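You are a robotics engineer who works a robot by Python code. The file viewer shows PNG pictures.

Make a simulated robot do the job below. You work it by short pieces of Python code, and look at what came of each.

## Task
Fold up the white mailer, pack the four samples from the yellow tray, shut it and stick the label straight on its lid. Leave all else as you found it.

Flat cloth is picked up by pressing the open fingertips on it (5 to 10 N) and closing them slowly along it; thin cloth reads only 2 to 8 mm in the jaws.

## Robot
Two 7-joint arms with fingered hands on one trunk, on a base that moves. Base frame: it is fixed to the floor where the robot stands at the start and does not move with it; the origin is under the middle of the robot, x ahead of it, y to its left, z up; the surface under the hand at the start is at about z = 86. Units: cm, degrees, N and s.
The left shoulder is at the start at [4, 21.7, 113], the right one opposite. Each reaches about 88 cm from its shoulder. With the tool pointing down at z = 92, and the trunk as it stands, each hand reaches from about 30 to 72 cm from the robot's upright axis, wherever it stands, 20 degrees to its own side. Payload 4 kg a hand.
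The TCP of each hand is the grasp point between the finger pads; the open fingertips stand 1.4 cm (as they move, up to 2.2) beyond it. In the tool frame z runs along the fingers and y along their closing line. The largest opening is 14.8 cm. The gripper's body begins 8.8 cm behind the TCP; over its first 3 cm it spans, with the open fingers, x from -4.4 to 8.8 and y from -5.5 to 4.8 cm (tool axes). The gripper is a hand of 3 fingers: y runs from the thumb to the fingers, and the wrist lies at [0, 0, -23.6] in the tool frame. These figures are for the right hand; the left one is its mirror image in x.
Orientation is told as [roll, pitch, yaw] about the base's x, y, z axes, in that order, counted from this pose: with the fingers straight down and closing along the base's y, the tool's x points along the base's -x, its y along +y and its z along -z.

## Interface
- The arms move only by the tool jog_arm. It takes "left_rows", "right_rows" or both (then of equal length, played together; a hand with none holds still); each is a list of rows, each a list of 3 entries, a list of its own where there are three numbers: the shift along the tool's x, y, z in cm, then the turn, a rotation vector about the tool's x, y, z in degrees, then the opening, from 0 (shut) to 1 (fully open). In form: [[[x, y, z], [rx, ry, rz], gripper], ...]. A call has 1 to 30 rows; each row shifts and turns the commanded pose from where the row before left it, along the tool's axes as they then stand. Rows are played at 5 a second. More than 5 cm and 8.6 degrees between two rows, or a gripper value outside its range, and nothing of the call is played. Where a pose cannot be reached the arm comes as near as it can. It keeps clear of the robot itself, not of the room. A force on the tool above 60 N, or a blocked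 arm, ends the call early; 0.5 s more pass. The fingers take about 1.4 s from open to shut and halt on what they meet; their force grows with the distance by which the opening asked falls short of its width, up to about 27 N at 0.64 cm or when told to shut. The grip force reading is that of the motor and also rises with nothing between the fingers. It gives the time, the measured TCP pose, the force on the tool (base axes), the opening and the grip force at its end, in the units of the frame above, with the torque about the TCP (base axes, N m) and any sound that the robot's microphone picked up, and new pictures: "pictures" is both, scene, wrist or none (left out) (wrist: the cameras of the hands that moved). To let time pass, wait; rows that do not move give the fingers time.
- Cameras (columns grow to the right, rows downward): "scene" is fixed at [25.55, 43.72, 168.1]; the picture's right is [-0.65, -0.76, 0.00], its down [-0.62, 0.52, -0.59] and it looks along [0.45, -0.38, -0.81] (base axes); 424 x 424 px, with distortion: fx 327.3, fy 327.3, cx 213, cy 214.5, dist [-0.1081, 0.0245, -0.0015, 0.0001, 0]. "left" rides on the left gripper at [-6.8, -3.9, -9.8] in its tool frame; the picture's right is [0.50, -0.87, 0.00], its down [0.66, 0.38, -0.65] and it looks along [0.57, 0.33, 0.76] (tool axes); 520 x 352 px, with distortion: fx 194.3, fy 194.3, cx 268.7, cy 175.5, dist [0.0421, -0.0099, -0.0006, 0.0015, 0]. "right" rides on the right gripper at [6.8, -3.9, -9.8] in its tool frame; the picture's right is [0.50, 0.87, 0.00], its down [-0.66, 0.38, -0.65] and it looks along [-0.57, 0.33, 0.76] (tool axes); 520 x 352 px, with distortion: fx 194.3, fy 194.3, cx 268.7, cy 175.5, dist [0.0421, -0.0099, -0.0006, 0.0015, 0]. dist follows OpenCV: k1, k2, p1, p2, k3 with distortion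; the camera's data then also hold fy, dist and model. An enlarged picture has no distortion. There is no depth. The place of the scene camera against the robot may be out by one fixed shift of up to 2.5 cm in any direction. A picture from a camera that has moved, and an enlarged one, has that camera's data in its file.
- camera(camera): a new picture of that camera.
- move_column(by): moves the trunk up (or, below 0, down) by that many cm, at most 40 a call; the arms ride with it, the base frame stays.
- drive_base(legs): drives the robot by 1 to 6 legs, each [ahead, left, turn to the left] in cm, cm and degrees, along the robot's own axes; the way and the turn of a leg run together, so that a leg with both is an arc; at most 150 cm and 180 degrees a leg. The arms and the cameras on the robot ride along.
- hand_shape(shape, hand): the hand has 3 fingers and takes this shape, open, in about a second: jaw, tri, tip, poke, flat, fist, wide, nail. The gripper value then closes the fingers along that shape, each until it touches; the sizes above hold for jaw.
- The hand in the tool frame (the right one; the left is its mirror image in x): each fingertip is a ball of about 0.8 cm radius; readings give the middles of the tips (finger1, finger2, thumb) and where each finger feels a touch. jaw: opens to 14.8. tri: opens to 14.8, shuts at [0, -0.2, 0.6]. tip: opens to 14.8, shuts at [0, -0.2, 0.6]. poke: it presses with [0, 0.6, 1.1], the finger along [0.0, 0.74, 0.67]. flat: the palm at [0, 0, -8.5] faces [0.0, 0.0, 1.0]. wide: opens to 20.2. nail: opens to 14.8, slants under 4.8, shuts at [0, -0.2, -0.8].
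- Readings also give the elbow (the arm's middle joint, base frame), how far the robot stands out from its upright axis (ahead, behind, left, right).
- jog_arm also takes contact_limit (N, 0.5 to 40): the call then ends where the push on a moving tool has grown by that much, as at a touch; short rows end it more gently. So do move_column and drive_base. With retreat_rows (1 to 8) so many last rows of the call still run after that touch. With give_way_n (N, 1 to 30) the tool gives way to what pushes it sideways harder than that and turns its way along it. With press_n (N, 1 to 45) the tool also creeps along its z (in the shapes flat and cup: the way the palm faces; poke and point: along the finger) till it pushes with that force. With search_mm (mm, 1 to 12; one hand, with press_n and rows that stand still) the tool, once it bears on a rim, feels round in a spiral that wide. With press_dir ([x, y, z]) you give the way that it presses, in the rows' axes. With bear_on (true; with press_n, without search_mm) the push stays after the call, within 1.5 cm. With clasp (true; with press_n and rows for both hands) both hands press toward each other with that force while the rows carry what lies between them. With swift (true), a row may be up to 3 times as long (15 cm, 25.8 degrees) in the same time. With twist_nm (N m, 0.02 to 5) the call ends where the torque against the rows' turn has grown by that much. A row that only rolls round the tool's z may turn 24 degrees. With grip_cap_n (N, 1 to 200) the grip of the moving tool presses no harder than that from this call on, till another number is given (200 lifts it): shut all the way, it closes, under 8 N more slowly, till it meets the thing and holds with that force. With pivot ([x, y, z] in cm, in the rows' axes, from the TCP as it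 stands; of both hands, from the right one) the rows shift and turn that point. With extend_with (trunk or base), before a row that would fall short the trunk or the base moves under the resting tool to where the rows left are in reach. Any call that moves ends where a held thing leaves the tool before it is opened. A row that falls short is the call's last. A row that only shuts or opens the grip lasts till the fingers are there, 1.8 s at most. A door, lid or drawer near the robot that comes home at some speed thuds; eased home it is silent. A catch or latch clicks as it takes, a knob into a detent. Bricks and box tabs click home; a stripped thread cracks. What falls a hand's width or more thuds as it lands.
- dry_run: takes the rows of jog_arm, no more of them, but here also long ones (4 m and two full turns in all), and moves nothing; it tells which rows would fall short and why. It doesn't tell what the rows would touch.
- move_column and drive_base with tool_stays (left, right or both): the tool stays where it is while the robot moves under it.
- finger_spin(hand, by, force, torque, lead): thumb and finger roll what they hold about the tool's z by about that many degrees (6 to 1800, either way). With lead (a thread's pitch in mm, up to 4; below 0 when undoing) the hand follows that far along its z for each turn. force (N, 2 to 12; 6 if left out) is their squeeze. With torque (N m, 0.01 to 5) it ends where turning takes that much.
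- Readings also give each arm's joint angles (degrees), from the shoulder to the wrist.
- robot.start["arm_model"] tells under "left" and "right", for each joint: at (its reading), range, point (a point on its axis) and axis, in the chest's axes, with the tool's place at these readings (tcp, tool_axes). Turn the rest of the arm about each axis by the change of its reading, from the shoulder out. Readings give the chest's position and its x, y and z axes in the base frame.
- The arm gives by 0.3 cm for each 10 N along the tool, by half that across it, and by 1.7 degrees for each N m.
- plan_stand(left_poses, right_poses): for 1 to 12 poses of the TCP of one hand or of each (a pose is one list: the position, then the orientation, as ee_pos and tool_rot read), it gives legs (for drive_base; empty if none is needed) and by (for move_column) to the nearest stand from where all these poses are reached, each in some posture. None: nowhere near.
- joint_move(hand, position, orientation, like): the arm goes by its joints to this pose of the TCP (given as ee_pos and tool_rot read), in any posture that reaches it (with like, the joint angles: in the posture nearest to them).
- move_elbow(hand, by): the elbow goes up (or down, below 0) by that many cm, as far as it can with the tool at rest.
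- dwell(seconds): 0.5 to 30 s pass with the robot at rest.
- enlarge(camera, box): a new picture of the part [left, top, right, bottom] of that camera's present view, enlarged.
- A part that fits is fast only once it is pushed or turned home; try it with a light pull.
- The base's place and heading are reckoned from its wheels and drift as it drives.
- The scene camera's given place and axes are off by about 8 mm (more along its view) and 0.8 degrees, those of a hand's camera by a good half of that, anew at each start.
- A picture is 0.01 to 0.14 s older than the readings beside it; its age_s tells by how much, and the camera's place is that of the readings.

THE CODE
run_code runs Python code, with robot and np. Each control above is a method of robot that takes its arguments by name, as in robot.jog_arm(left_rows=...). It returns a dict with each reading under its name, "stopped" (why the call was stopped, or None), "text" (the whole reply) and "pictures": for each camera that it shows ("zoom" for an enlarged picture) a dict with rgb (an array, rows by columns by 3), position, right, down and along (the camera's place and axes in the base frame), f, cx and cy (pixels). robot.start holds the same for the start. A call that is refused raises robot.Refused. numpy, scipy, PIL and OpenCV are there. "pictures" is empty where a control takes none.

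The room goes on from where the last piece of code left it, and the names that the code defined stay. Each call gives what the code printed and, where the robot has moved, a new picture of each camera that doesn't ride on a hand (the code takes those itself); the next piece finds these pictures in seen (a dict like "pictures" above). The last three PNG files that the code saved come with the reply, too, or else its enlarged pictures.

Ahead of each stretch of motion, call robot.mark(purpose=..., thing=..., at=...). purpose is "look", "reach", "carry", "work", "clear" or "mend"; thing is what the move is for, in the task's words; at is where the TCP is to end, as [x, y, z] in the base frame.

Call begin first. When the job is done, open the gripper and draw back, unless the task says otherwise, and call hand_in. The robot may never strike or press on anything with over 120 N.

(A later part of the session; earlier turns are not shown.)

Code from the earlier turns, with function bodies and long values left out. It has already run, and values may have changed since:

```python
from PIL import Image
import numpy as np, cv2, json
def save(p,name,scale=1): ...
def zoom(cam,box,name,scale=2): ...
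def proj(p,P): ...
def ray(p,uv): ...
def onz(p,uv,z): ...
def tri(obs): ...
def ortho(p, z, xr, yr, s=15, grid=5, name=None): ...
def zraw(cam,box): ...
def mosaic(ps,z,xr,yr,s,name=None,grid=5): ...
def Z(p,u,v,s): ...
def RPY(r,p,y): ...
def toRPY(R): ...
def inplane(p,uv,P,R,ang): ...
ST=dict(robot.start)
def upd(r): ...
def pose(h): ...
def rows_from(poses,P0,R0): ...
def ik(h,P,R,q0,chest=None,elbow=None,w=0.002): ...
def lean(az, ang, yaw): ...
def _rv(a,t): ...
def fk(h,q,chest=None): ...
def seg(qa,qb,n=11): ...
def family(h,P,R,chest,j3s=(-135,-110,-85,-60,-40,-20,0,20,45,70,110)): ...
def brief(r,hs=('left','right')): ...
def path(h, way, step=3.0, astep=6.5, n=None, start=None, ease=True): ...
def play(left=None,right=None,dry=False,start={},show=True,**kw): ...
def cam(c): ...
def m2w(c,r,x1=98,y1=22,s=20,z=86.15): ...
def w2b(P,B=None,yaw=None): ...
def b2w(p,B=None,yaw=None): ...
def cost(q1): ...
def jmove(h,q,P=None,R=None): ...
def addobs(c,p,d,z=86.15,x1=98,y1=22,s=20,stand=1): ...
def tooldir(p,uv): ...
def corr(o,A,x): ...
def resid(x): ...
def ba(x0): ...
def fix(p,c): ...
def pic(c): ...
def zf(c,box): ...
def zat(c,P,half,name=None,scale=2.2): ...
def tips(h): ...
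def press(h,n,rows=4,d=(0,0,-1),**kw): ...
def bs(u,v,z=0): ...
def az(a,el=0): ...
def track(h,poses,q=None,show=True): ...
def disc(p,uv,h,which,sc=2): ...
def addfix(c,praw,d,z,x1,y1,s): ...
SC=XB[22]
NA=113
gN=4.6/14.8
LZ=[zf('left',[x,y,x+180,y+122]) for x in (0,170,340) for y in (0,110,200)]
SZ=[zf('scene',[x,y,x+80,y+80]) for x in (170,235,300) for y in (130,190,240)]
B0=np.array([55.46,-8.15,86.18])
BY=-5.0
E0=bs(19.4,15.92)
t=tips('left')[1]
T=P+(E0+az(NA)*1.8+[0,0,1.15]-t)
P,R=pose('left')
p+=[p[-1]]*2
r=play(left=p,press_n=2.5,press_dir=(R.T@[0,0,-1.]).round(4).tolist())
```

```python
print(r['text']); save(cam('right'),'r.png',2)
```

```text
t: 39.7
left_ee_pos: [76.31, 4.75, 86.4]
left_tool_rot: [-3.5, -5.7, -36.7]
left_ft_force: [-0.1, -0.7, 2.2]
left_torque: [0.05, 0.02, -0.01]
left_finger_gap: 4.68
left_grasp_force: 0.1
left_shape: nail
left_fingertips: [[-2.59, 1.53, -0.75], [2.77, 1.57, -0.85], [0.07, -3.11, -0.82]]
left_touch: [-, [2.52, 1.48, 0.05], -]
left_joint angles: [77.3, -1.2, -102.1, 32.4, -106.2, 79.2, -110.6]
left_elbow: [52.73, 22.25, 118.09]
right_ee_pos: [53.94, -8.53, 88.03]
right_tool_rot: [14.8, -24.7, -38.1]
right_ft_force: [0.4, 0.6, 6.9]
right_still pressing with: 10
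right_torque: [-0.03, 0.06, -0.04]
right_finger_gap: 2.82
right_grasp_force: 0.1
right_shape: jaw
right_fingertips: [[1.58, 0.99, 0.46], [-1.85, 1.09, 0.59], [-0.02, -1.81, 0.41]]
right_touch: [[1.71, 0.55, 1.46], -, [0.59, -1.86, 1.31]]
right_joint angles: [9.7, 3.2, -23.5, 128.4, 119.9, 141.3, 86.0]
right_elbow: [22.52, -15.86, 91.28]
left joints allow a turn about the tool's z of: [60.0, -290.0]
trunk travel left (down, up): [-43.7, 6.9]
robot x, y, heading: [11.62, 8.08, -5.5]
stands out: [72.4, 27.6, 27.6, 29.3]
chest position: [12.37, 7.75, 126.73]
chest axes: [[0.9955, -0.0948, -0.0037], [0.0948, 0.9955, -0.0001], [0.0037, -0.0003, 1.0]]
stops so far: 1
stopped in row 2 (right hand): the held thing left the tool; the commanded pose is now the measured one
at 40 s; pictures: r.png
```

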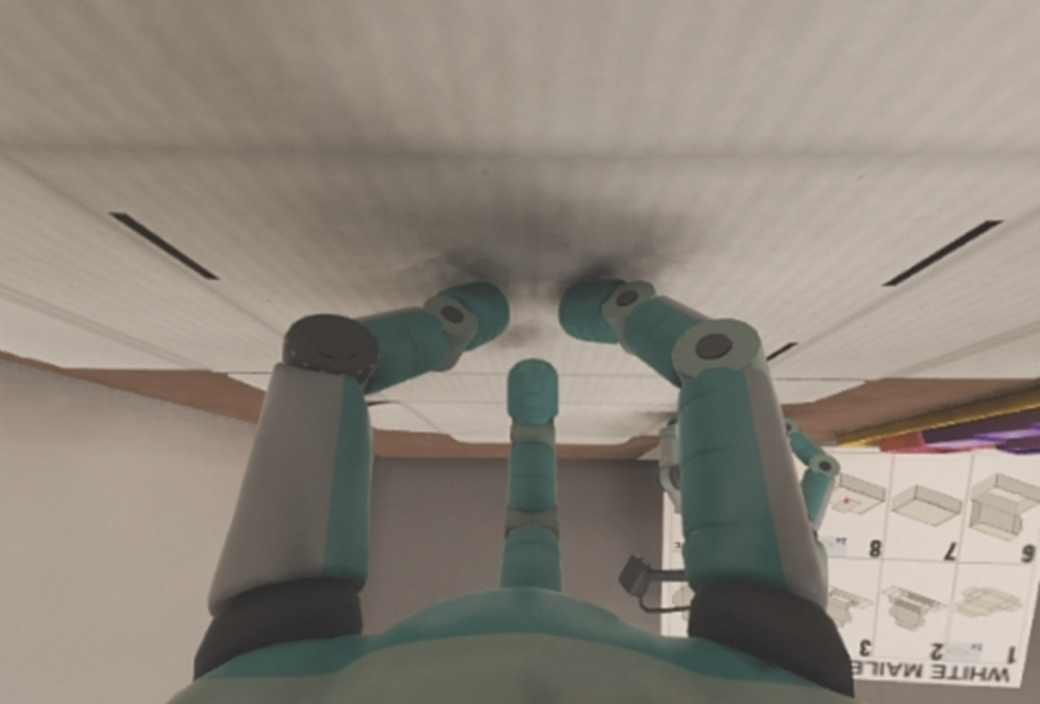

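```python
P,R=pose('left')
p=path('left',[(P-az(NA)*1.8,R,gN)],step=0.3,ease=False); p+=[p[-1]]*2
r=play(left=p,press_n=2.5,press_dir=(R.T@[0,0,-1.]).round(4).tolist())
print(ST['left_fingertips'],tips('left').round(2),ST['right_fingertips'],ST['right_ft_force'])
zat('left',tips('left')[1],55,'z1.png');
```

```text
t 41.5 stopped: None
  left [77.09, 3.29, 86.12] [-3.4, -5.7, -36.7] F [0.3, 2.9, 2.6] gap 4.79 grip 0.1 q [75.4, -10.5, -101.2, 12.4, -103.9, 81.7, -122.6] elbow [50.75, 16.38, 117.35]
  > left_touch: [-, [2.47, 1.47, -0.12], -]
  > left hand out of reach, approached as far as the arm can: row 6 (row 6: the arm is stretched; short by 0.2 cm and 0.0 degrees)
  > right_still pressing with: 10
  > right_touch: [[2.24, 0.63, 1.65], -, [0.45, -2.62, 1.52]]
  > left joints allow a turn about the tool's z of: [0.0, -160.0]
  > stops so far: 1
[[-2.59, 1.53, -0.75], [2.77, 1.57, -0.85], [0.07, -3.11, -0.82]] [[80.04  3.05 87.03]
 [75.79  6.28 86.6 ]
 [75.13  0.94 87.11]] [[2.08, 1.2, 0.64], [-1.85, 1.09, 0.59], [0.03, -2.43, 0.59]] [2.1, 2.4, 11.0]
at 42 s; pictures: scene, z1.png
```

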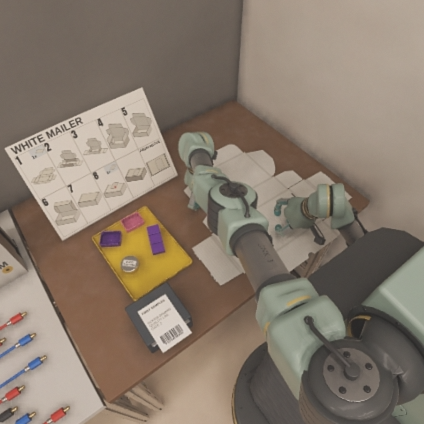

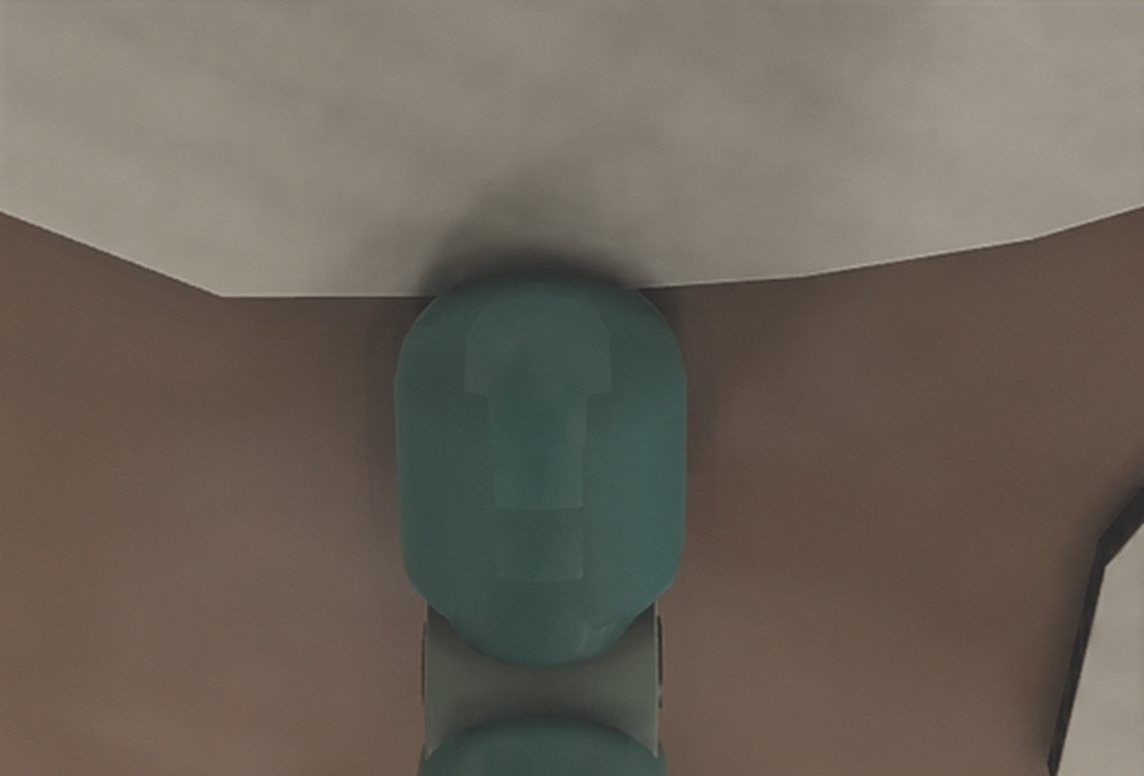

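```python
P,R=pose('left')
robot.mark(purpose='work',thing='white mailer (lid and back wall)',at=(P+[0,0,1.2]).round(1).tolist())
p=path('left',[(P+[0,0,1.2],R,gN)],step=0.25,ease=False); p+=[p[-1]]*2
r=play(left=p)
print(ST['left_fingertips'],tips('left').round(2),ST['chest position'])
zat('left',tips('left')[1],55,'z1.png'); save(cam('left'),'l.png',2); zat('right',tips('left')[1],60,'z2.png');
```

```text
t 44.2 stopped: None
  left [77.1, 3.36, 87.45] [-3.4, -5.7, -36.8] F [1.0, 0.3, -0.6] gap 4.71 grip 0.0 q [78.0, -6.1, -104.2, 23.2, -102.2, 80.8, -116.0] elbow [52.14, 18.61, 118.3]
  > left_mean force: [0.09, -0.25, -0.16]
  > right_mean force: [-2.14, -0.62, 9.23]
  > right_still pressing with: 10
  > right_touch: [-, -, [0.5, -2.55, 1.46]]
  > left joints allow a turn about the tool's z of: [50.0, -300.0]
  > stops so far: 1
[[-2.59, 1.53, -0.75], [2.69, 1.56, -0.78], [0.07, -3.11, -0.82]] [[80.05  3.11 88.36]
 [75.86  6.29 87.87]
 [75.13  1.01 88.44]] [12.19, 7.69, 126.61]
at 44 s; pictures: scene, z1.png, l.png, z2.png
```

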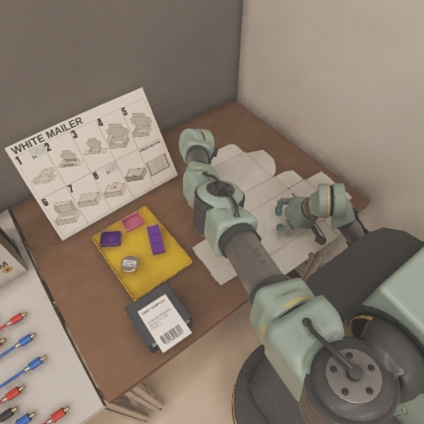

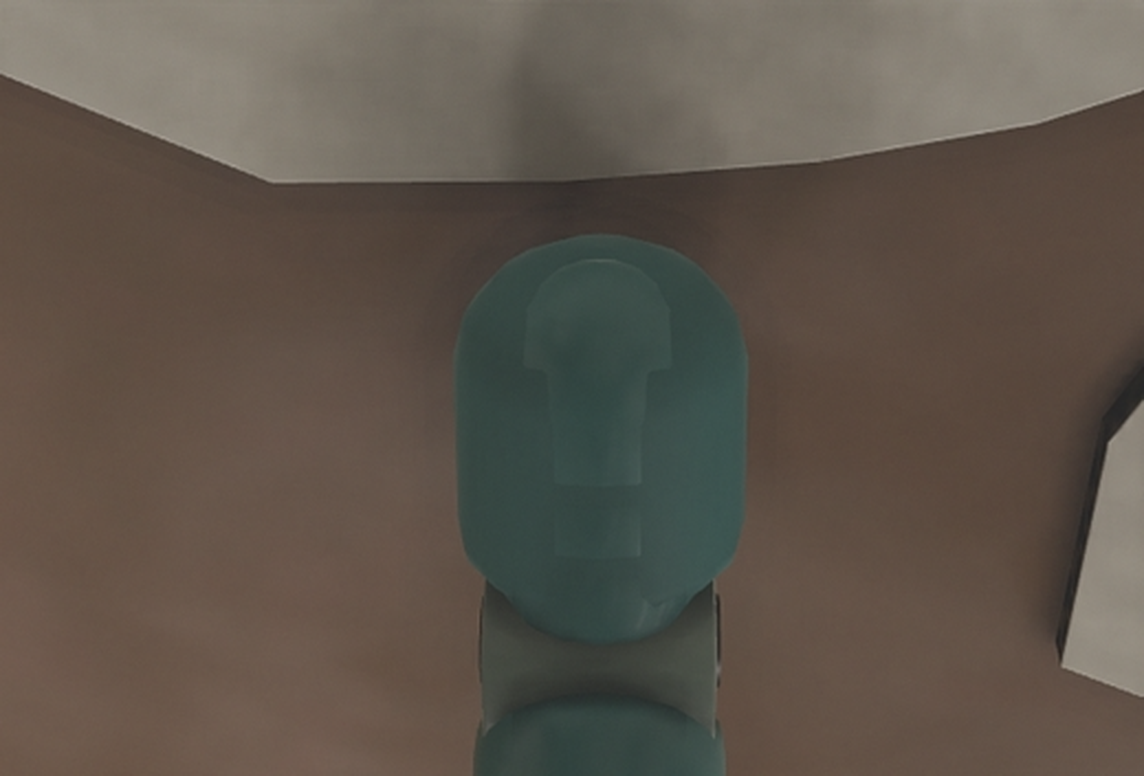

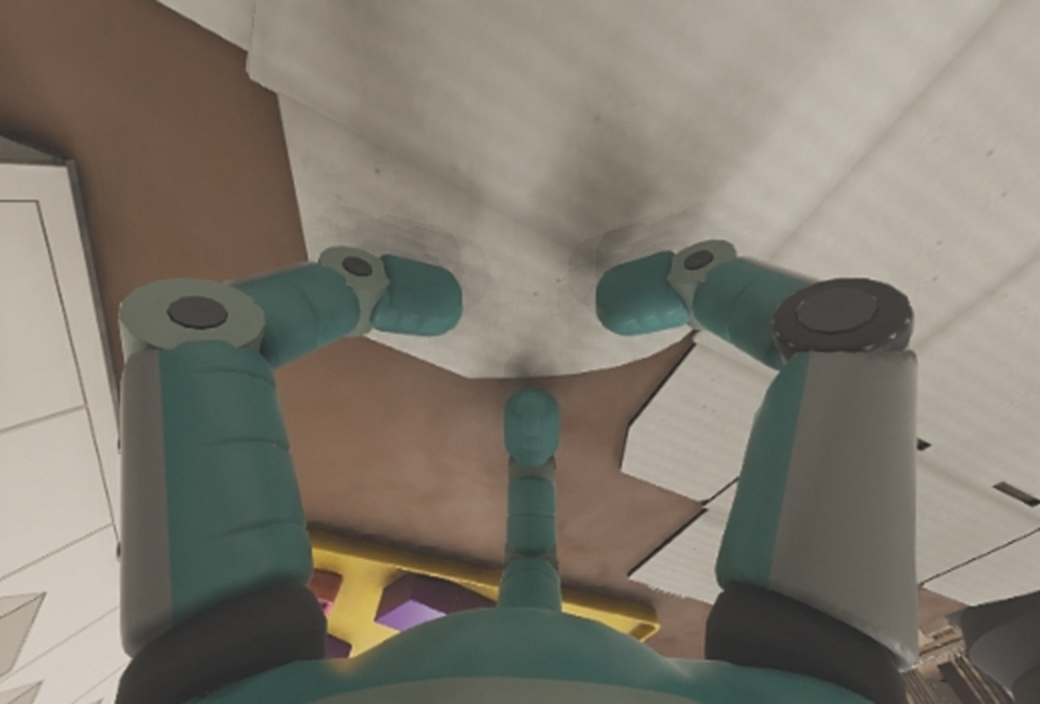

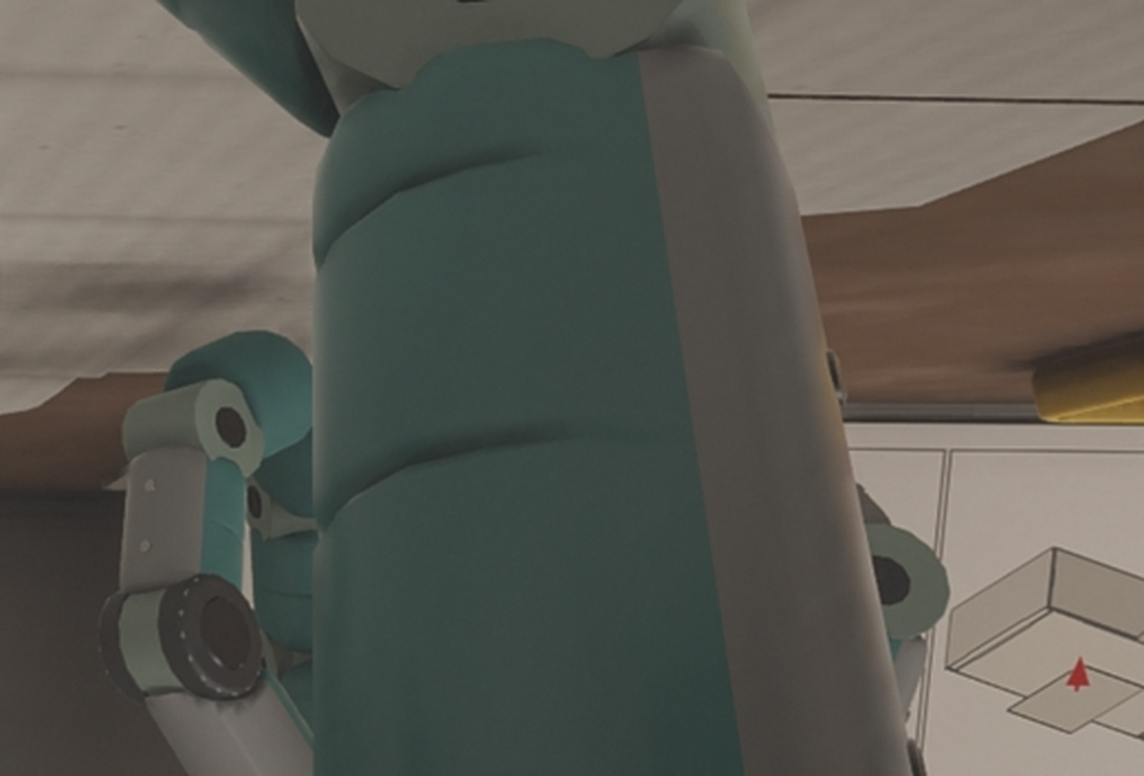

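```python
ANG=dict(front=0,back=0,lid=0,tuck=0,dL=0,dR=0,feL=0,feR=0,beL=0,beR=0,sL=0,sR=0,t1L=0,t1R=0,t2L=0,t2R=0,tilt=0)
def T_(R=np.eye(3),t=(0,0,0)):
    T=np.eye(4);T[:3,:3]=R;T[:3,3]=t;return T
def hinge(p,a,deg):
    R=_rv(np.array(a,float),np.radians(deg));p=np.array(p,float);return T_(R,p-R@p)
def mir(P,su=1,sv=1): return np.array([(su*u,sv*v) for u,v in P],float)
EAR=[(7.95,11.6),(8.1,18.5),(8.42,18.82),(13.03,18.82),(14.26,16.35),(14.6,11.6)]
DUST=[(15.05,10.7),(15.25,11.9),(15.99,13.2),(18.18,15.27),(21.45,16.97),(27.02,16.95),(29.2,10.7)]
ZH=0.0
def frames(A=None,B=None,yaw=None):
    a=dict(ANG); a.update(A or {})
    B=B0 if B is None else B; yaw=BY if yaw is None else yaw
    W=T_(_rv([0,0,1],np.radians(yaw))*SC,B)@hinge((a.get('upiv',-3.8),0,-0.2),(0,-1,0),a['tilt'])
    F={'base':W}
    F['front']=W@hinge((-7.8,0,ZH),(0,1,0),a['front']); F['back']=W@hinge((7.8,0,ZH),(0,-1,0),a['back'])
    F['lid']=F['back']@hinge((14.9,0,ZH),(0,-1,0),a['lid']); F['tuck']=F['lid']@hinge((29.8,0,ZH),(0,-1,0),a['tuck'])
    for S,s in(('L',1),('R',-1)):
        F['fe'+S]=F['front']@hinge((0,s*11.6,ZH),(s,0,0),a['fe'+S]); F['be'+S]=F['back']@hinge((0,s*11.6,ZH),(s,0,0),a['be'+S])
        F['d'+S]=F['lid']@hinge((0,s*10.7,ZH),(s,0,0),a['d'+S])
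        F['s'+S]=W@hinge((0,s*11.8,ZH),(s,0,0),a['s'+S]); F['t'+S]=F['s'+S]@hinge((0,s*19.1,ZH),(s,0,0),a['t1'+S]); F['i'+S]=F['t'+S]@hinge((0,s*19.65,ZH),(s,0,0),a['t2'+S])
    return F
POLY={'base':mir([(-7.8,-11.8),(7.8,-11.8),(7.8,11.8),(-7.8,11.8)]),'back':mir([(7.8,-11.63),(14.9,-11.63),(14.9,11.63),(7.8,11.63)]),'front':mir([(7.8,-11.67),(14.8,-11.67),(14.8,11.67),(7.8,11.67)],-1),
'lid':mir([(14.9,-10.8),(29.8,-10.8),(29.8,10.8),(14.9,10.8)]),'tuck':mir([(29.8,-10.3),(34.3,-10.3),(35.8,-9.7),(36.4,-8.2),(36.4,8.2),(35.8,9.7),(34.3,10.3),(29.8,10.3)])}
for S,s in(('L',1),('R',-1)):
    POLY['fe'+S]=mir(EAR,-1,s);POLY['be'+S]=mir(EAR,1,s);POLY['d'+S]=mir(DUST,1,s)
    POLY['s'+S]=mir([(-7.8,11.8),(7.8,11.8),(7.8,19.1),(-7.8,19.1)],1,s);POLY['t'+S]=mir([(-7.38,19.1),(7.38,19.1),(7.38,19.65),(-7.38,19.65)],1,s);POLY['i'+S]=mir([(-7.38,19.65),(7.38,19.65),(7.1,26.65),(-7.1,26.65)],1,s)
def pp(k,u,v,w=0,A=None,F=None):
    T=(F or frames(A))[k]; return T[:3,:3]@np.array([u,v,w/SC])+T[:3,3]
def pn(k,A=None,F=None): return (F or frames(A))[k][:3,2]/SC
def pdist(X,k,F):
    T=F[k]; L=(X-T[:3,3])@T[:3,:3]/SC**2; Q=POLY[k]; E=np.roll(Q,-1,0)-Q; D=L[:,None,:2]-Q[None]
    t=np.clip((D*E).sum(-1)/(E*E).sum(-1),0,1); de=np.linalg.norm(D-t[...,None]*E,axis=-1).min(1)
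    cr=E[None,:,0]*D[...,1]-E[None,:,1]*D[...,0]; ins=(cr>=0).all(1)|(cr<=0).all(1)
    return np.hypot(np.where(ins,0,de),np.maximum(np.abs(L[:,2]+0.12)-0.12,0))*SC
FA={'left':(150,30,270),'right':(30,150,270)}
def joints(shape,g):
    r=0.8+7.4*g
    if shape=='nail' and r<=3.3:
        t=(r-2.42)/0.68; return np.array([(4,-8.8),(6.15+0.5*t,-4.25-0.25*t),(r+2.04,-1.3),(r,-0.8)])
    if shape=='flat': return np.array([(4,-8.8),(4,-3.9),(4,-0.6),(4,1.5)])
    t=(r-2.25)/5.95; pip=np.array([5.2,-3.8])+t*np.array([1.4,-0.9])+np.array([0.8,0])*max(t*(1-t),0)*2
    sl=np.radians(48-58*t); return np.array([(4,-8.8),pip,(r+2.15*np.sin(sl),0.6-2.15*np.cos(sl)),(r,0.6)])
def tipl(h,i,g,shape='jaw'):
    r,z=joints(shape,g)[3]; return az(FA[h][i])*r+[0,0,z]
def spheres(h,P,R,g,shape='jaw'):
    J=joints(shape,g);X=[];rad=[];nm=[]
    for i in range(3):
        e=az(FA[h][i])
        for j,n in((0,4),(1,3),(2,2)):
            for t in np.arange(n)/n:
                q=J[j]+(J[j+1]-J[j])*t; X.append(e*q[0]+[0,0,q[1]]);rad.append(0.85);nm.append('f%d'%i)
        X.append(e*J[3][0]+[0,0,J[3][1]]);rad.append(0.82);nm.append('tip%d'%i)
    for a in range(0,360,30):
        for z in(-9.9,-12): X.append(az(a)*3.7+[0,0,z]);rad.append(1.2);nm.append('palm')
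    X.append([0,0,-16]);rad.append(3.6);nm.append('wrist');X.append([0,0,-23.6]);rad.append(6.8);nm.append('wrist')
    sx=1 if h=='right' else -1
    X.append([sx*7.3,-4.2,-10.8]);rad.append(1.9);nm.append('cam');X.append([sx*5.2,-3,-13]);rad.append(1.2);nm.append('cam')
    return P+np.array(X)@R.T,np.array(rad),nm
def clear(h,P,R,g,A=None,shape='jaw',lim=1.0,other=None,skip=()):
    F=frames(A);X,rad,nm=spheres(h,P,R,g,shape);out={}
    def add(k,d):
        for n,v in zip(nm,d):
            if v<lim and (n,k) not in skip and v<out.get(n+'-'+k,9): out[n+'-'+k]=round(float(v),1)
    for k in POLY: add(k,pdist(X,k,F)-rad)
    ex=np.maximum(42.2+0.046*(X[:,1]+8.8)-X[:,0],0); add('table',np.hypot(ex,np.maximum(X[:,2]-85.95,0))-rad)
    add('wall',X[:,1]+40.3+0.05*(X[:,0]-55)-rad-1)
    bl=np.linalg.norm(np.maximum(np.abs(X-[50.5,37,90])-[10,6.5,4],0),axis=1); add('block',bl-rad-1)
    if other is not None:
        Y,r2,_=other; add('hand',(np.linalg.norm(X[:,None]-Y[None],axis=-1)-r2[None]).min(1)-rad-1)
    return out
def orient(h,a,i,f):
    # a: direction from the TCP to the wrist; finger i lies toward f
    z=-np.array(a,float);z/=np.linalg.norm(z);f=np.array(f,float);f=f-(f@z)*z;f/=np.linalg.norm(f)
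    s=np.cross(z,f);t=np.radians(FA[h][i]); return np.array([f*np.cos(t)-s*np.sin(t),f*np.sin(t)+s*np.cos(t),z]).T
def overlay(p,name,A=None,scale=2.2,keys=None,B=None,yaw=None):
    im=np.ascontiguousarray(np.array(Image.fromarray(p['rgb']).resize((int(p['rgb'].shape[1]*scale),int(p['rgb'].shape[0]*scale)),Image.LANCZOS)));F=frames(A,B,yaw)
    for k in keys or POLY:
        Q=POLY[k];Q=np.concatenate([np.linspace(a,b,8) for a,b in zip(Q,np.roll(Q,-1,0))]);X=np.c_[Q,np.zeros(len(Q))]@F[k][:3,:3].T+F[k][:3,3]
        uv=(proj(p,X)+0.5)*scale-0.5
        for a,b in zip(uv,uv[1:]):
            if np.isfinite(a).all() and np.isfinite(b).all() and np.abs([a,b]).max()<5000: cv2.line(im,tuple((a*16).astype(int)),tuple((b*16).astype(int)),(255,0,0),1,cv2.LINE_AA,4)
    Image.fromarray(im).save(name)
overlay(zf('scene',[170,125,370,325]),'a.png',scale=2.6); overlay(pic('left'),'b.png')
CHs=[11.63+0.5,8.0,132.0,-5.5]
gD=0.865
for le in (0,6):
    R=orient('right',az(175,90-le),1,az(-5)); P=bs(-2.7,0,1.45+3.6*np.sin(np.radians(le)))
    family('right',P,R,CHs,(-40,-25,-10,5))
R=orient('right',az(175,72),1,az(-5)); family('right',bs(-3,0,1.7),R,CHs,(-40,-25,-10,5))
```

```text
right P [52.7982194  -7.91712437 87.63      ] D 44.9 wrist [ 52.8  -7.9 111.2]
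   [ 29.  16. -40. 104. 150. 152. 103.] [ 32. -24. 102.]
   [ 17. -22.   5. 104.  80. 164.  35.] [ 28.  -2. 101.]
right P [52.7982194  -7.91712437 88.00630247] D 42.7 wrist [ 50.3  -7.7 111.5]
   [ 26.  17. -40. 109. 148. 147. 107.] [ 30. -24. 101.]
   [ 19.   6. -25. 109. 118. 164.  74.] [ 28. -18.  98.]
right P [52.50246599 -7.8912493  87.88      ] D 39.1 wrist [ 45.2  -7.3 110.3]
   [ 19.  18. -40. 118. 145. 135. 115.] [ 26. -25.  99.]
   [ 11.   5. -25. 118. 128. 140.  92.] [ 23. -17.  97.]
   [  6. -10. -10. 118. 116. 136.  72.] [21. -7. 97.]
at 44 s; pictures: a.png, b.png
```

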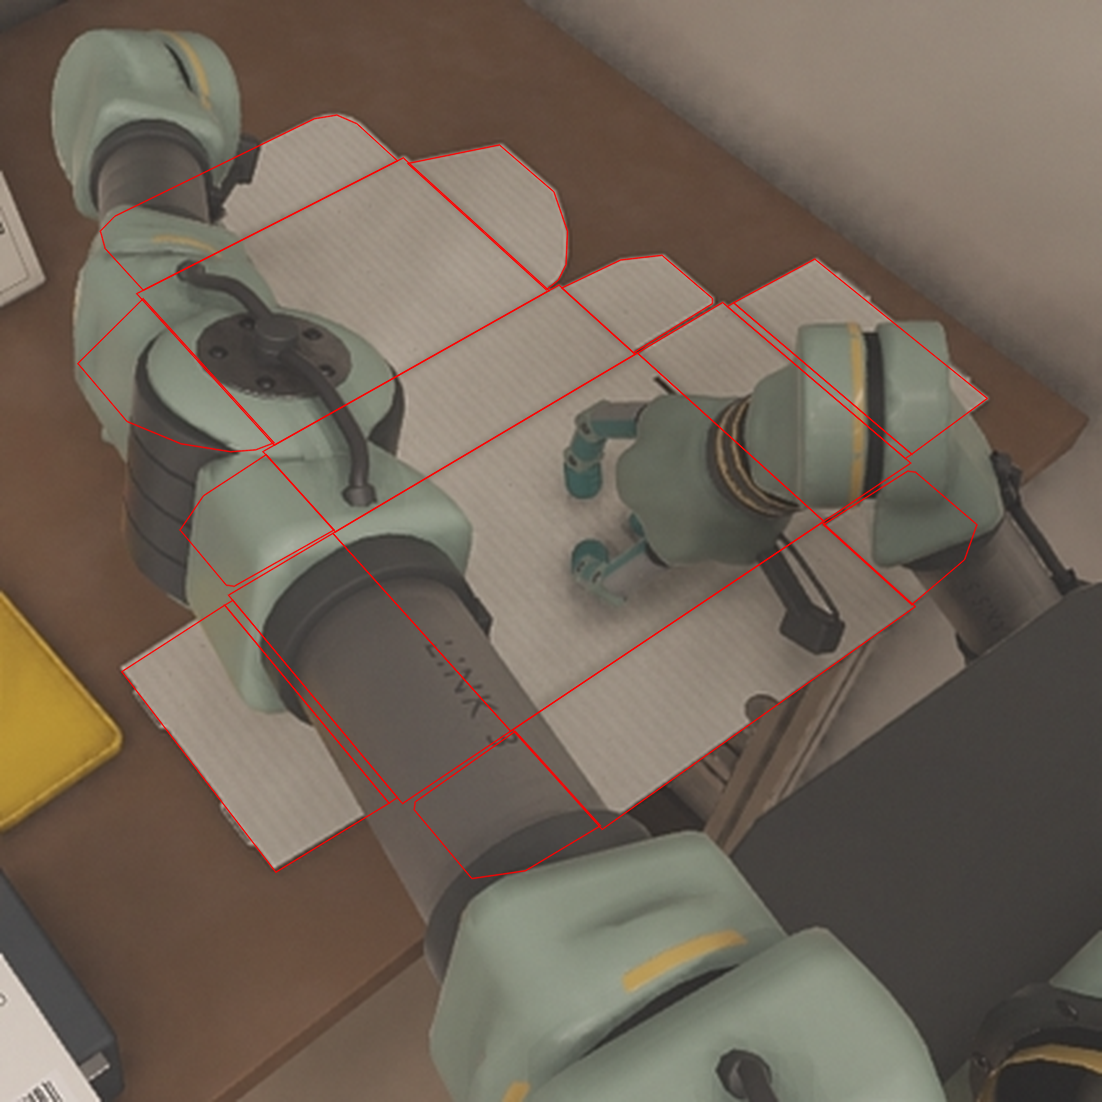

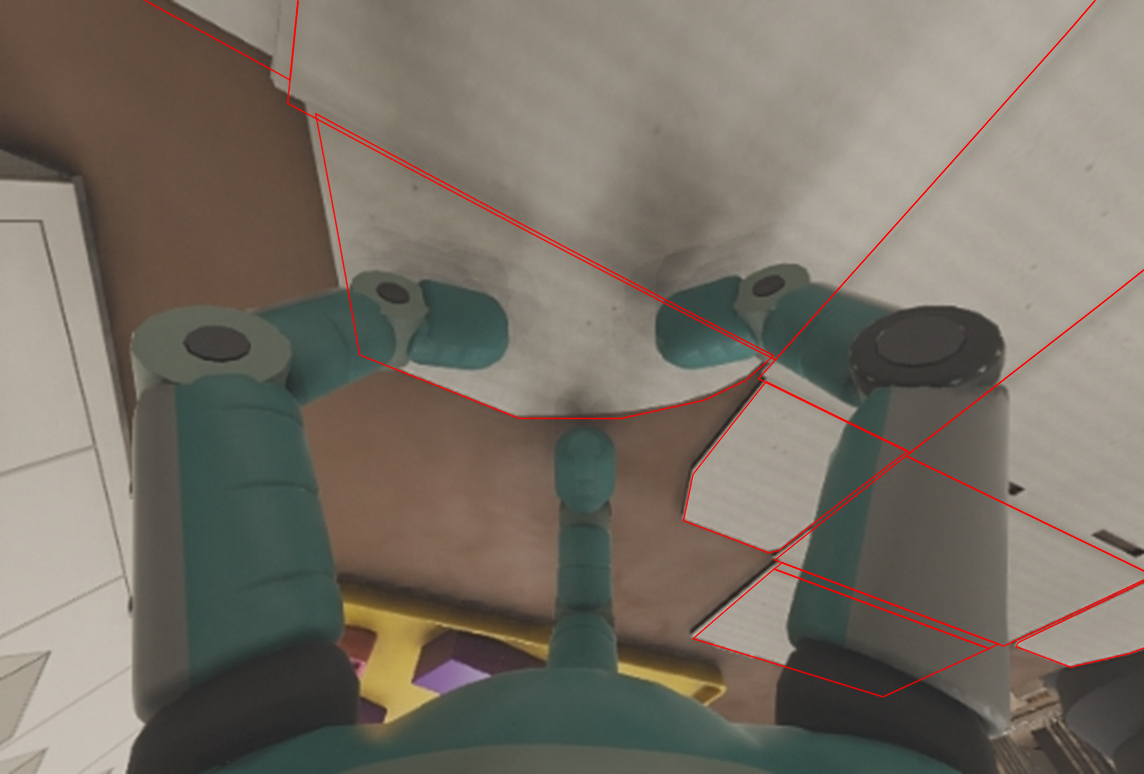

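```python
robot.mark(purpose='mend',thing='white mailer',at=(pose('right')[0]+[0,0,5]).round(1).tolist())
z0=ST['chest position'][2]
r=upd(robot.move_column(by=5.0)); brief(r)
if ST['chest position'][2]-z0<4:
    r=upd(robot.move_column(by=5.0-(ST['chest position'][2]-z0))); brief(r)
print(ST['chest position'],ST['trunk travel left (down, up)'])
RD=orient('right',az(175,83),1,az(-5)); PD=bs(-2.3,0,1.45+0.5+0.6)
RL=orient('left',az(105,55),0,az(105)); PL=bs(18,24,5)-RL@tipl('left',0,gN,'nail')
pr=path('right',[(PD+[0,0,2],RD,1.0),(PD,RD,1.0)],n=22)
pl=path('left',[(PL,RL,gN)],n=22)
track('right',pr);track('left',pl); d=play(left=pl,right=pr,dry=True)
for i in range(0,22,3): print(i,clear('right',*pr[i]),clear('left',*pl[i],shape='nail'))
```

```text
t 45.5 stopped: None
  left [77.17, 3.16, 92.29] [-3.4, -5.6, -36.7] F [0.0, -0.3, 0.0] gap 4.71 grip 0.1 q [78.0, -6.1, -103.5, 23.2, -102.9, 81.0, -116.0] elbow [52.36, 18.75, 123.43]
  right [54.06, -8.71, 92.99] [14.7, -24.4, -38.1] F [0.9, 0.5, 0.0] gap 2.97 grip 0.1 q [10.0, 3.5, -23.7, 128.7, 119.2, 142.7, 85.3] elbow [22.76, -16.32, 95.99]
  > stops so far: 1
[12.4, 7.72, 131.45] [-48.7, 1.8]
    [ 11.   3. -23. 127. 120. 143.  85.] 0.0 [ 23. -16.  96.]
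    [ 15.   6. -27. 125. 116. 155.  82.] 0.0 [ 26. -18.  97.]
    [ 23.  13. -34. 121. 123. 164.  87.] 0.0 [ 29. -23.  99.]
    [ 27.  16. -38. 115. 133. 164.  93.] 0.0 [ 31. -24. 101.]
    [ 24.  13. -35. 111. 134. 159.  92.] 0.0 [ 30. -22. 100.]
    [  76.  -10. -102.   12. -101.   83. -121.] 0.1 [ 51.  16. 123.]
    [  76.   -8.  -99.   10.  -98.   85. -108.] 0.01 [ 52.  18. 122.]
    [ 74.  -6. -93.   2. -92.  88. -91.] 0.65 [ 52.  19. 122.]
    [ 73.  -1. -88.   2. -87.  88. -68.] 2.15 [ 52.  22. 121.]
    [ 71.   2. -84.   2. -84.  87. -50.] 3.71 [ 52.  24. 120.]
every row is in reach
left fingertips at the last pose, as now bent (base frame): [[75.2, 14.0, 91.3], [73.7, 9.7, 94.0], [78.8, 11.1, 93.9]]
right fingertips at the last pose, as now bent (base frame): [[52.1, -5.7, 88.0], [55.3, -8.0, 88.4], [51.8, -9.7, 88.0]]
0 {} {}
3 {} {}
6 {} {}
9 {} {}
12 {} {}
15 {} {}
18 {} {}
21 {'tip0-base': 0.6, 'tip2-base': 0.6, 'tip0-table': 0.9, 'tip2-table': 0.9} {}
at 45 s; pictures: scene
```

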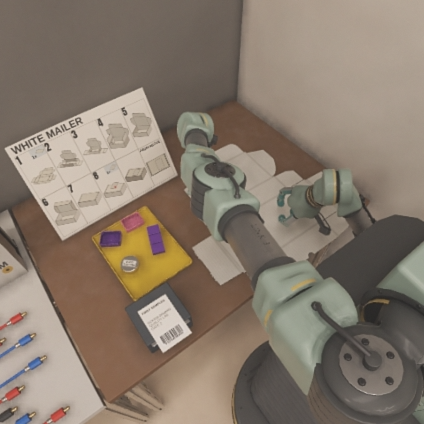

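```python
robot.mark(purpose='reach',thing='white mailer',at=PD.round(1).tolist())
r=play(left=pl,right=pr)
print(tips('right').round(2))
if not r['stopped']:
    robot.mark(purpose='work',thing='white mailer',at=(PD-[0,0,0.6]).round(1).tolist())
    r=press('right',7,7,bear_on=True); print(ST['right_fingertips'],tips('right').round(2),w2b(tips('right')).round(2))
```

```text
t 51.1 stopped: None
  left [75.92, 11.08, 92.52] [-19.4, 29.8, 70.0] F [0.3, 0.5, -0.4] gap 4.71 grip 0.0 q [66.3, 27.7, -81.7, 64.6, -100.1, 58.5, 1.3] elbow [49.95, 40.27, 118.71]
  right [53.07, -7.9, 88.83] [3.3, -6.4, -35.2] F [-0.3, 0.4, 0.3] gap 14.77 grip 0.0 q [24.8, 14.9, -37.3, 112.6, 136.6, 157.2, 96.8] elbow [29.88, -23.42, 100.37]
  > left joints allow a turn about the tool's z of: [170.0, -200.0]
  > right joints allow a turn about the tool's z of: [90.0, -290.0]
  > stops so far: 1
[[ 49.67  -0.45  87.73]
 [ 61.24  -8.63  89.28]
 [ 48.54 -14.62  87.78]]
t 52.8 stopped: None
  right [52.94, -7.91, 88.05] [3.3, -5.8, -35.2] F [-1.2, -1.7, 6.0] gap 14.75 grip 0.0 q [23.5, 13.9, -35.8, 111.4, 136.7, 155.4, 96.2] elbow [29.67, -22.9, 99.74]
  > left_mean force: [-0.15, 0.01, -0.02]
  > right_mean force: [0.09, -0.71, 3.98]
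  > right_still pressing with: 7
  > right_touch: [[7.66, 4.1, 1.22], -, [0.16, -8.52, 1.2]]
  > right joints allow a turn about the tool's z of: [90.0, -290.0]
  > stops so far: 1
[[7.26, 4.12, 0.61], [-7.1, 4.09, 0.58], [0.03, -8.24, 0.6]] [[ 49.46  -0.38  86.95]
 [ 61.11  -8.64  88.43]
 [ 48.28 -14.65  86.98]] [[-6.65  7.22  0.77]
 [ 5.67  0.01  2.25]
 [-6.58 -7.1   0.8 ]]
at 53 s; pictures: scene
```

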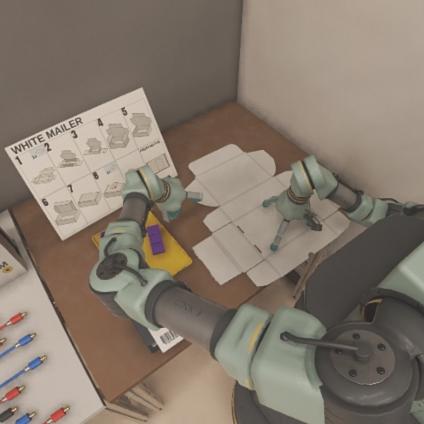

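```python
P,R=pose('right')
robot.mark(purpose='carry',thing='white mailer',at=(P-9.5*az(-5.5)).round(1).tolist())
r=upd(robot.drive_base(legs=[[-9.5,0,0]])); brief(r); print(ST['robot x, y, heading'],tips('right').round(2))
Bt=B0+(pose('right')[0]-P)*[1,1,0]
overlay(zf('scene',[170,125,390,345]),'a.png',scale=2.6,B=Bt); overlay(pic('right'),'b.png',B=Bt); overlay(pic('left'),'c.png',B=Bt)
```

```text
t 54.8 stopped: None
  left [66.68, 11.77, 92.34] [-19.3, 30.0, 69.8] F [-0.1, -0.6, -0.6] gap 4.71 grip 0.0 q [66.2, 27.6, -81.5, 63.9, -99.7, 58.6, 0.6] elbow [40.69, 40.9, 118.7]
  right [43.46, -7.09, 87.65] [3.2, -6.2, -35.4] F [0.4, -0.4, 0.2] gap 14.78 grip 0.1 q [23.0, 13.5, -35.5, 111.3, 136.3, 154.4, 96.4] elbow [19.61, -21.85, 99.77]
  > stops so far: 1
[2.17, 8.39, -5.5] [[ 40.02   0.34  86.51]
 [ 51.63  -7.85  88.07]
 [ 38.81 -13.84  86.56]]
at 55 s; pictures: scene, a.png, b.png, c.png
```

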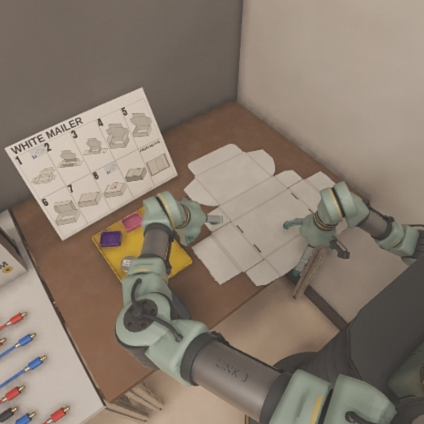

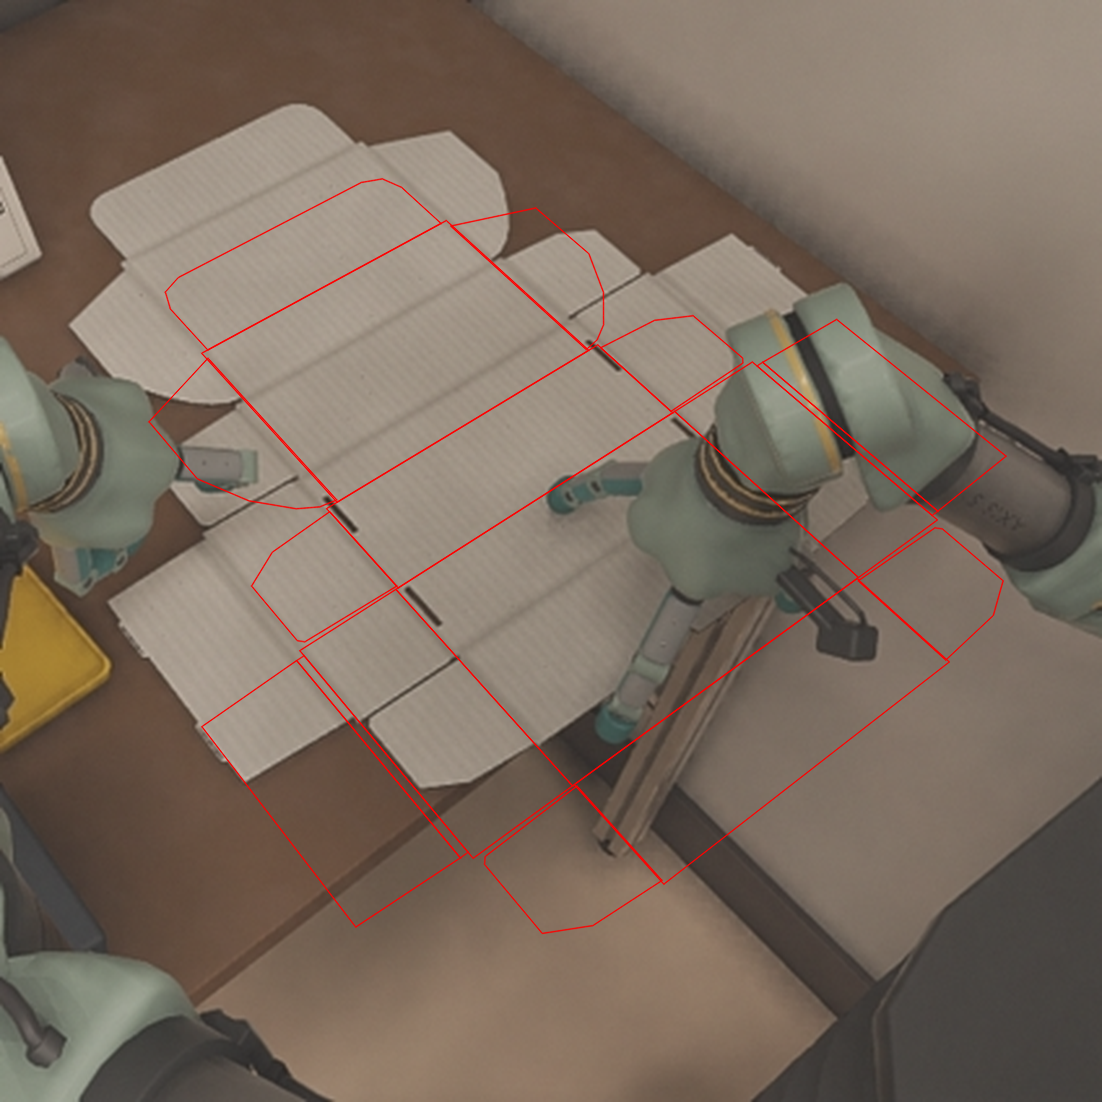

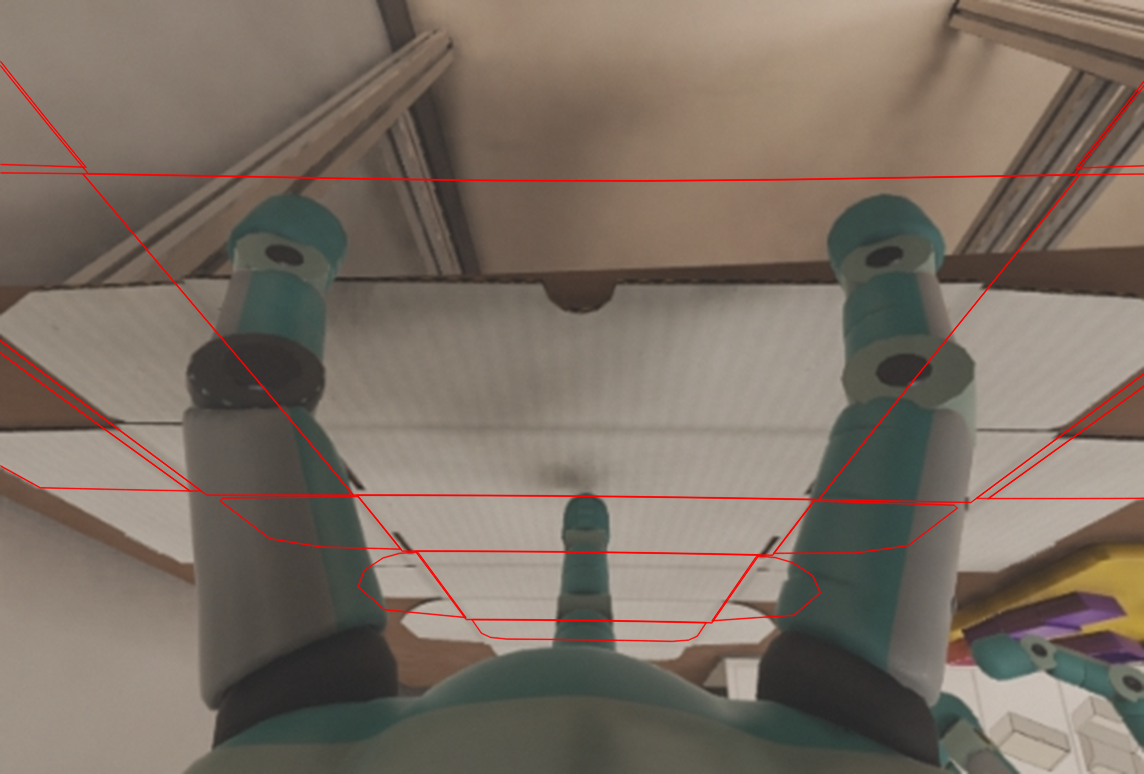

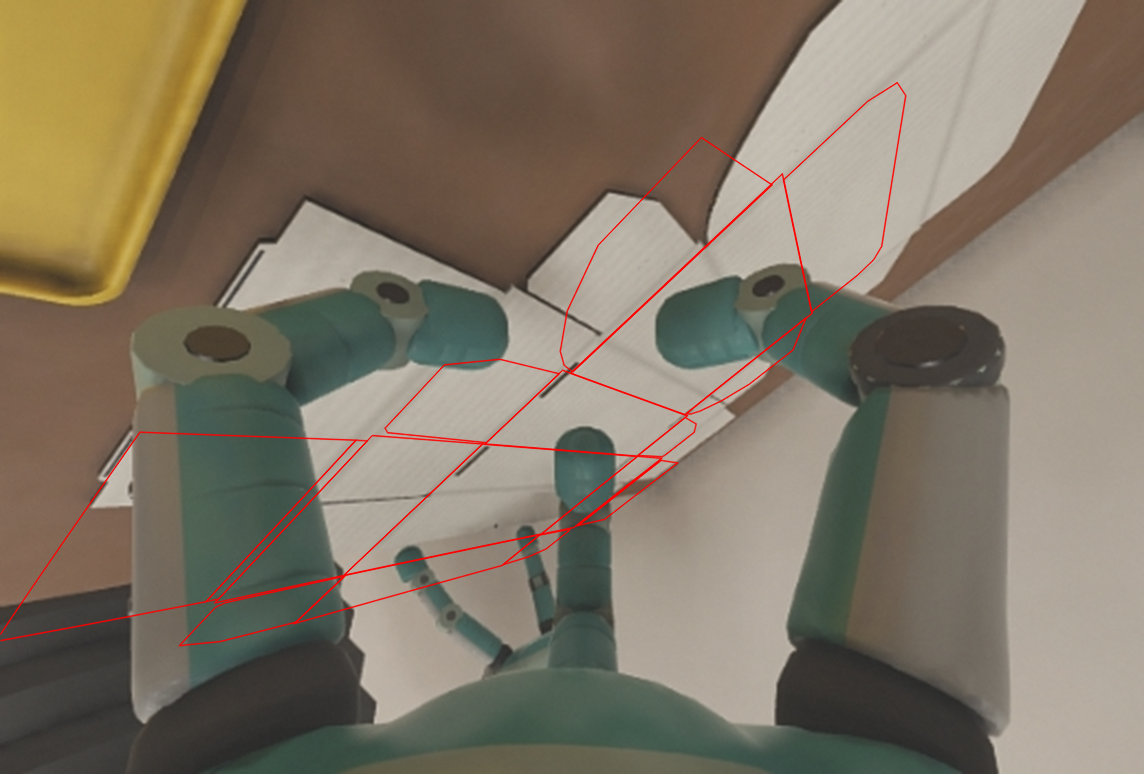

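```python
def fitblank(obs,free=('x','y','yaw'),A=None):
    pass
SZ=[zf('scene',[x,y,x+80,y+80]) for x in (170,235,300) for y in (130,190,240)]
mosaic(SZ,86.18,(38,98),(-40,22),18,'a.png')
RH=orient('left',az(100,80),0,az(100)); PH=bs(1.5,5.0,1.6)
RP=orient('right',az(178,70),2,az(178)); 
tipP=np.array([0,-0.05,0.5])
PP=bs(-16.6,-5,2.6)-RP@tipP
pl=path('left',[(PH+[0,0,2.5],RH,gN),(PH,RH,gN)],n=16)
P,R=pose('right')
pr=path('right',[(P+[-1,-0.5,3.2],R,0.9),(PP+[0,0,2.0],RP,0.6)],n=16)
track('right',pr);track('left',pl); d=play(left=pl,right=pr,dry=True)
for i in range(0,16,2): print(i,clear('right',*pr[i],other=spheres('left',*pl[i],'nail')),clear('left',*pl[i],shape='nail'))
```

```text
[ 25.  16. -37. 113. 137. 158.  96.] 0.0 [ 21. -23. 100.]
    [ 26.  19. -38. 118. 135. 164. 100.] 0.0 [ 21. -25. 101.]
    [ 18.  18. -31. 126. 129. 164. 113.] 0.0 [ 17. -24.  99.]
    [ 10.  14. -23. 131. 121. 162. 124.] 0.0 [ 12. -22.  97.]
    [  5.   9. -17. 133. 118. 157. 130.] 0.0 [ 10. -19.  96.]
    [  67.   26.  -83.   64. -101.   59.    3.] 0.0 [ 41.  40. 118.]
    [  69.   22.  -87.   69. -109.   60.   16.] 0.0 [ 42.  38. 119.]
    [  73.   12.  -94.   69. -117.   67.   27.] 0.0 [ 43.  31. 121.]
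    [  75.    2.  -99.   61. -117.   74.   26.] 0.0 [ 43.  25. 122.]
    [  72.   -1. -100.   55. -117.   74.   22.] 0.0 [ 43.  23. 120.]
every row is in reach
left fingertips at the last pose, as now bent (base frame): [[56.6, -0.1, 88.1], [54.8, -5.1, 88.9], [60.1, -4.1, 88.9]]
right fingertips at the last pose, as now bent (base frame): [[42.8, -4.6, 92.2], [42.3, -18.8, 92.2], [31.0, -11.3, 87.9]]
0 {} {}
2 {} {}
4 {} {}
6 {} {}
8 {} {}
10 {} {}
12 {} {}
14 {} {}
at 55 s; pictures: scene, a.png
```

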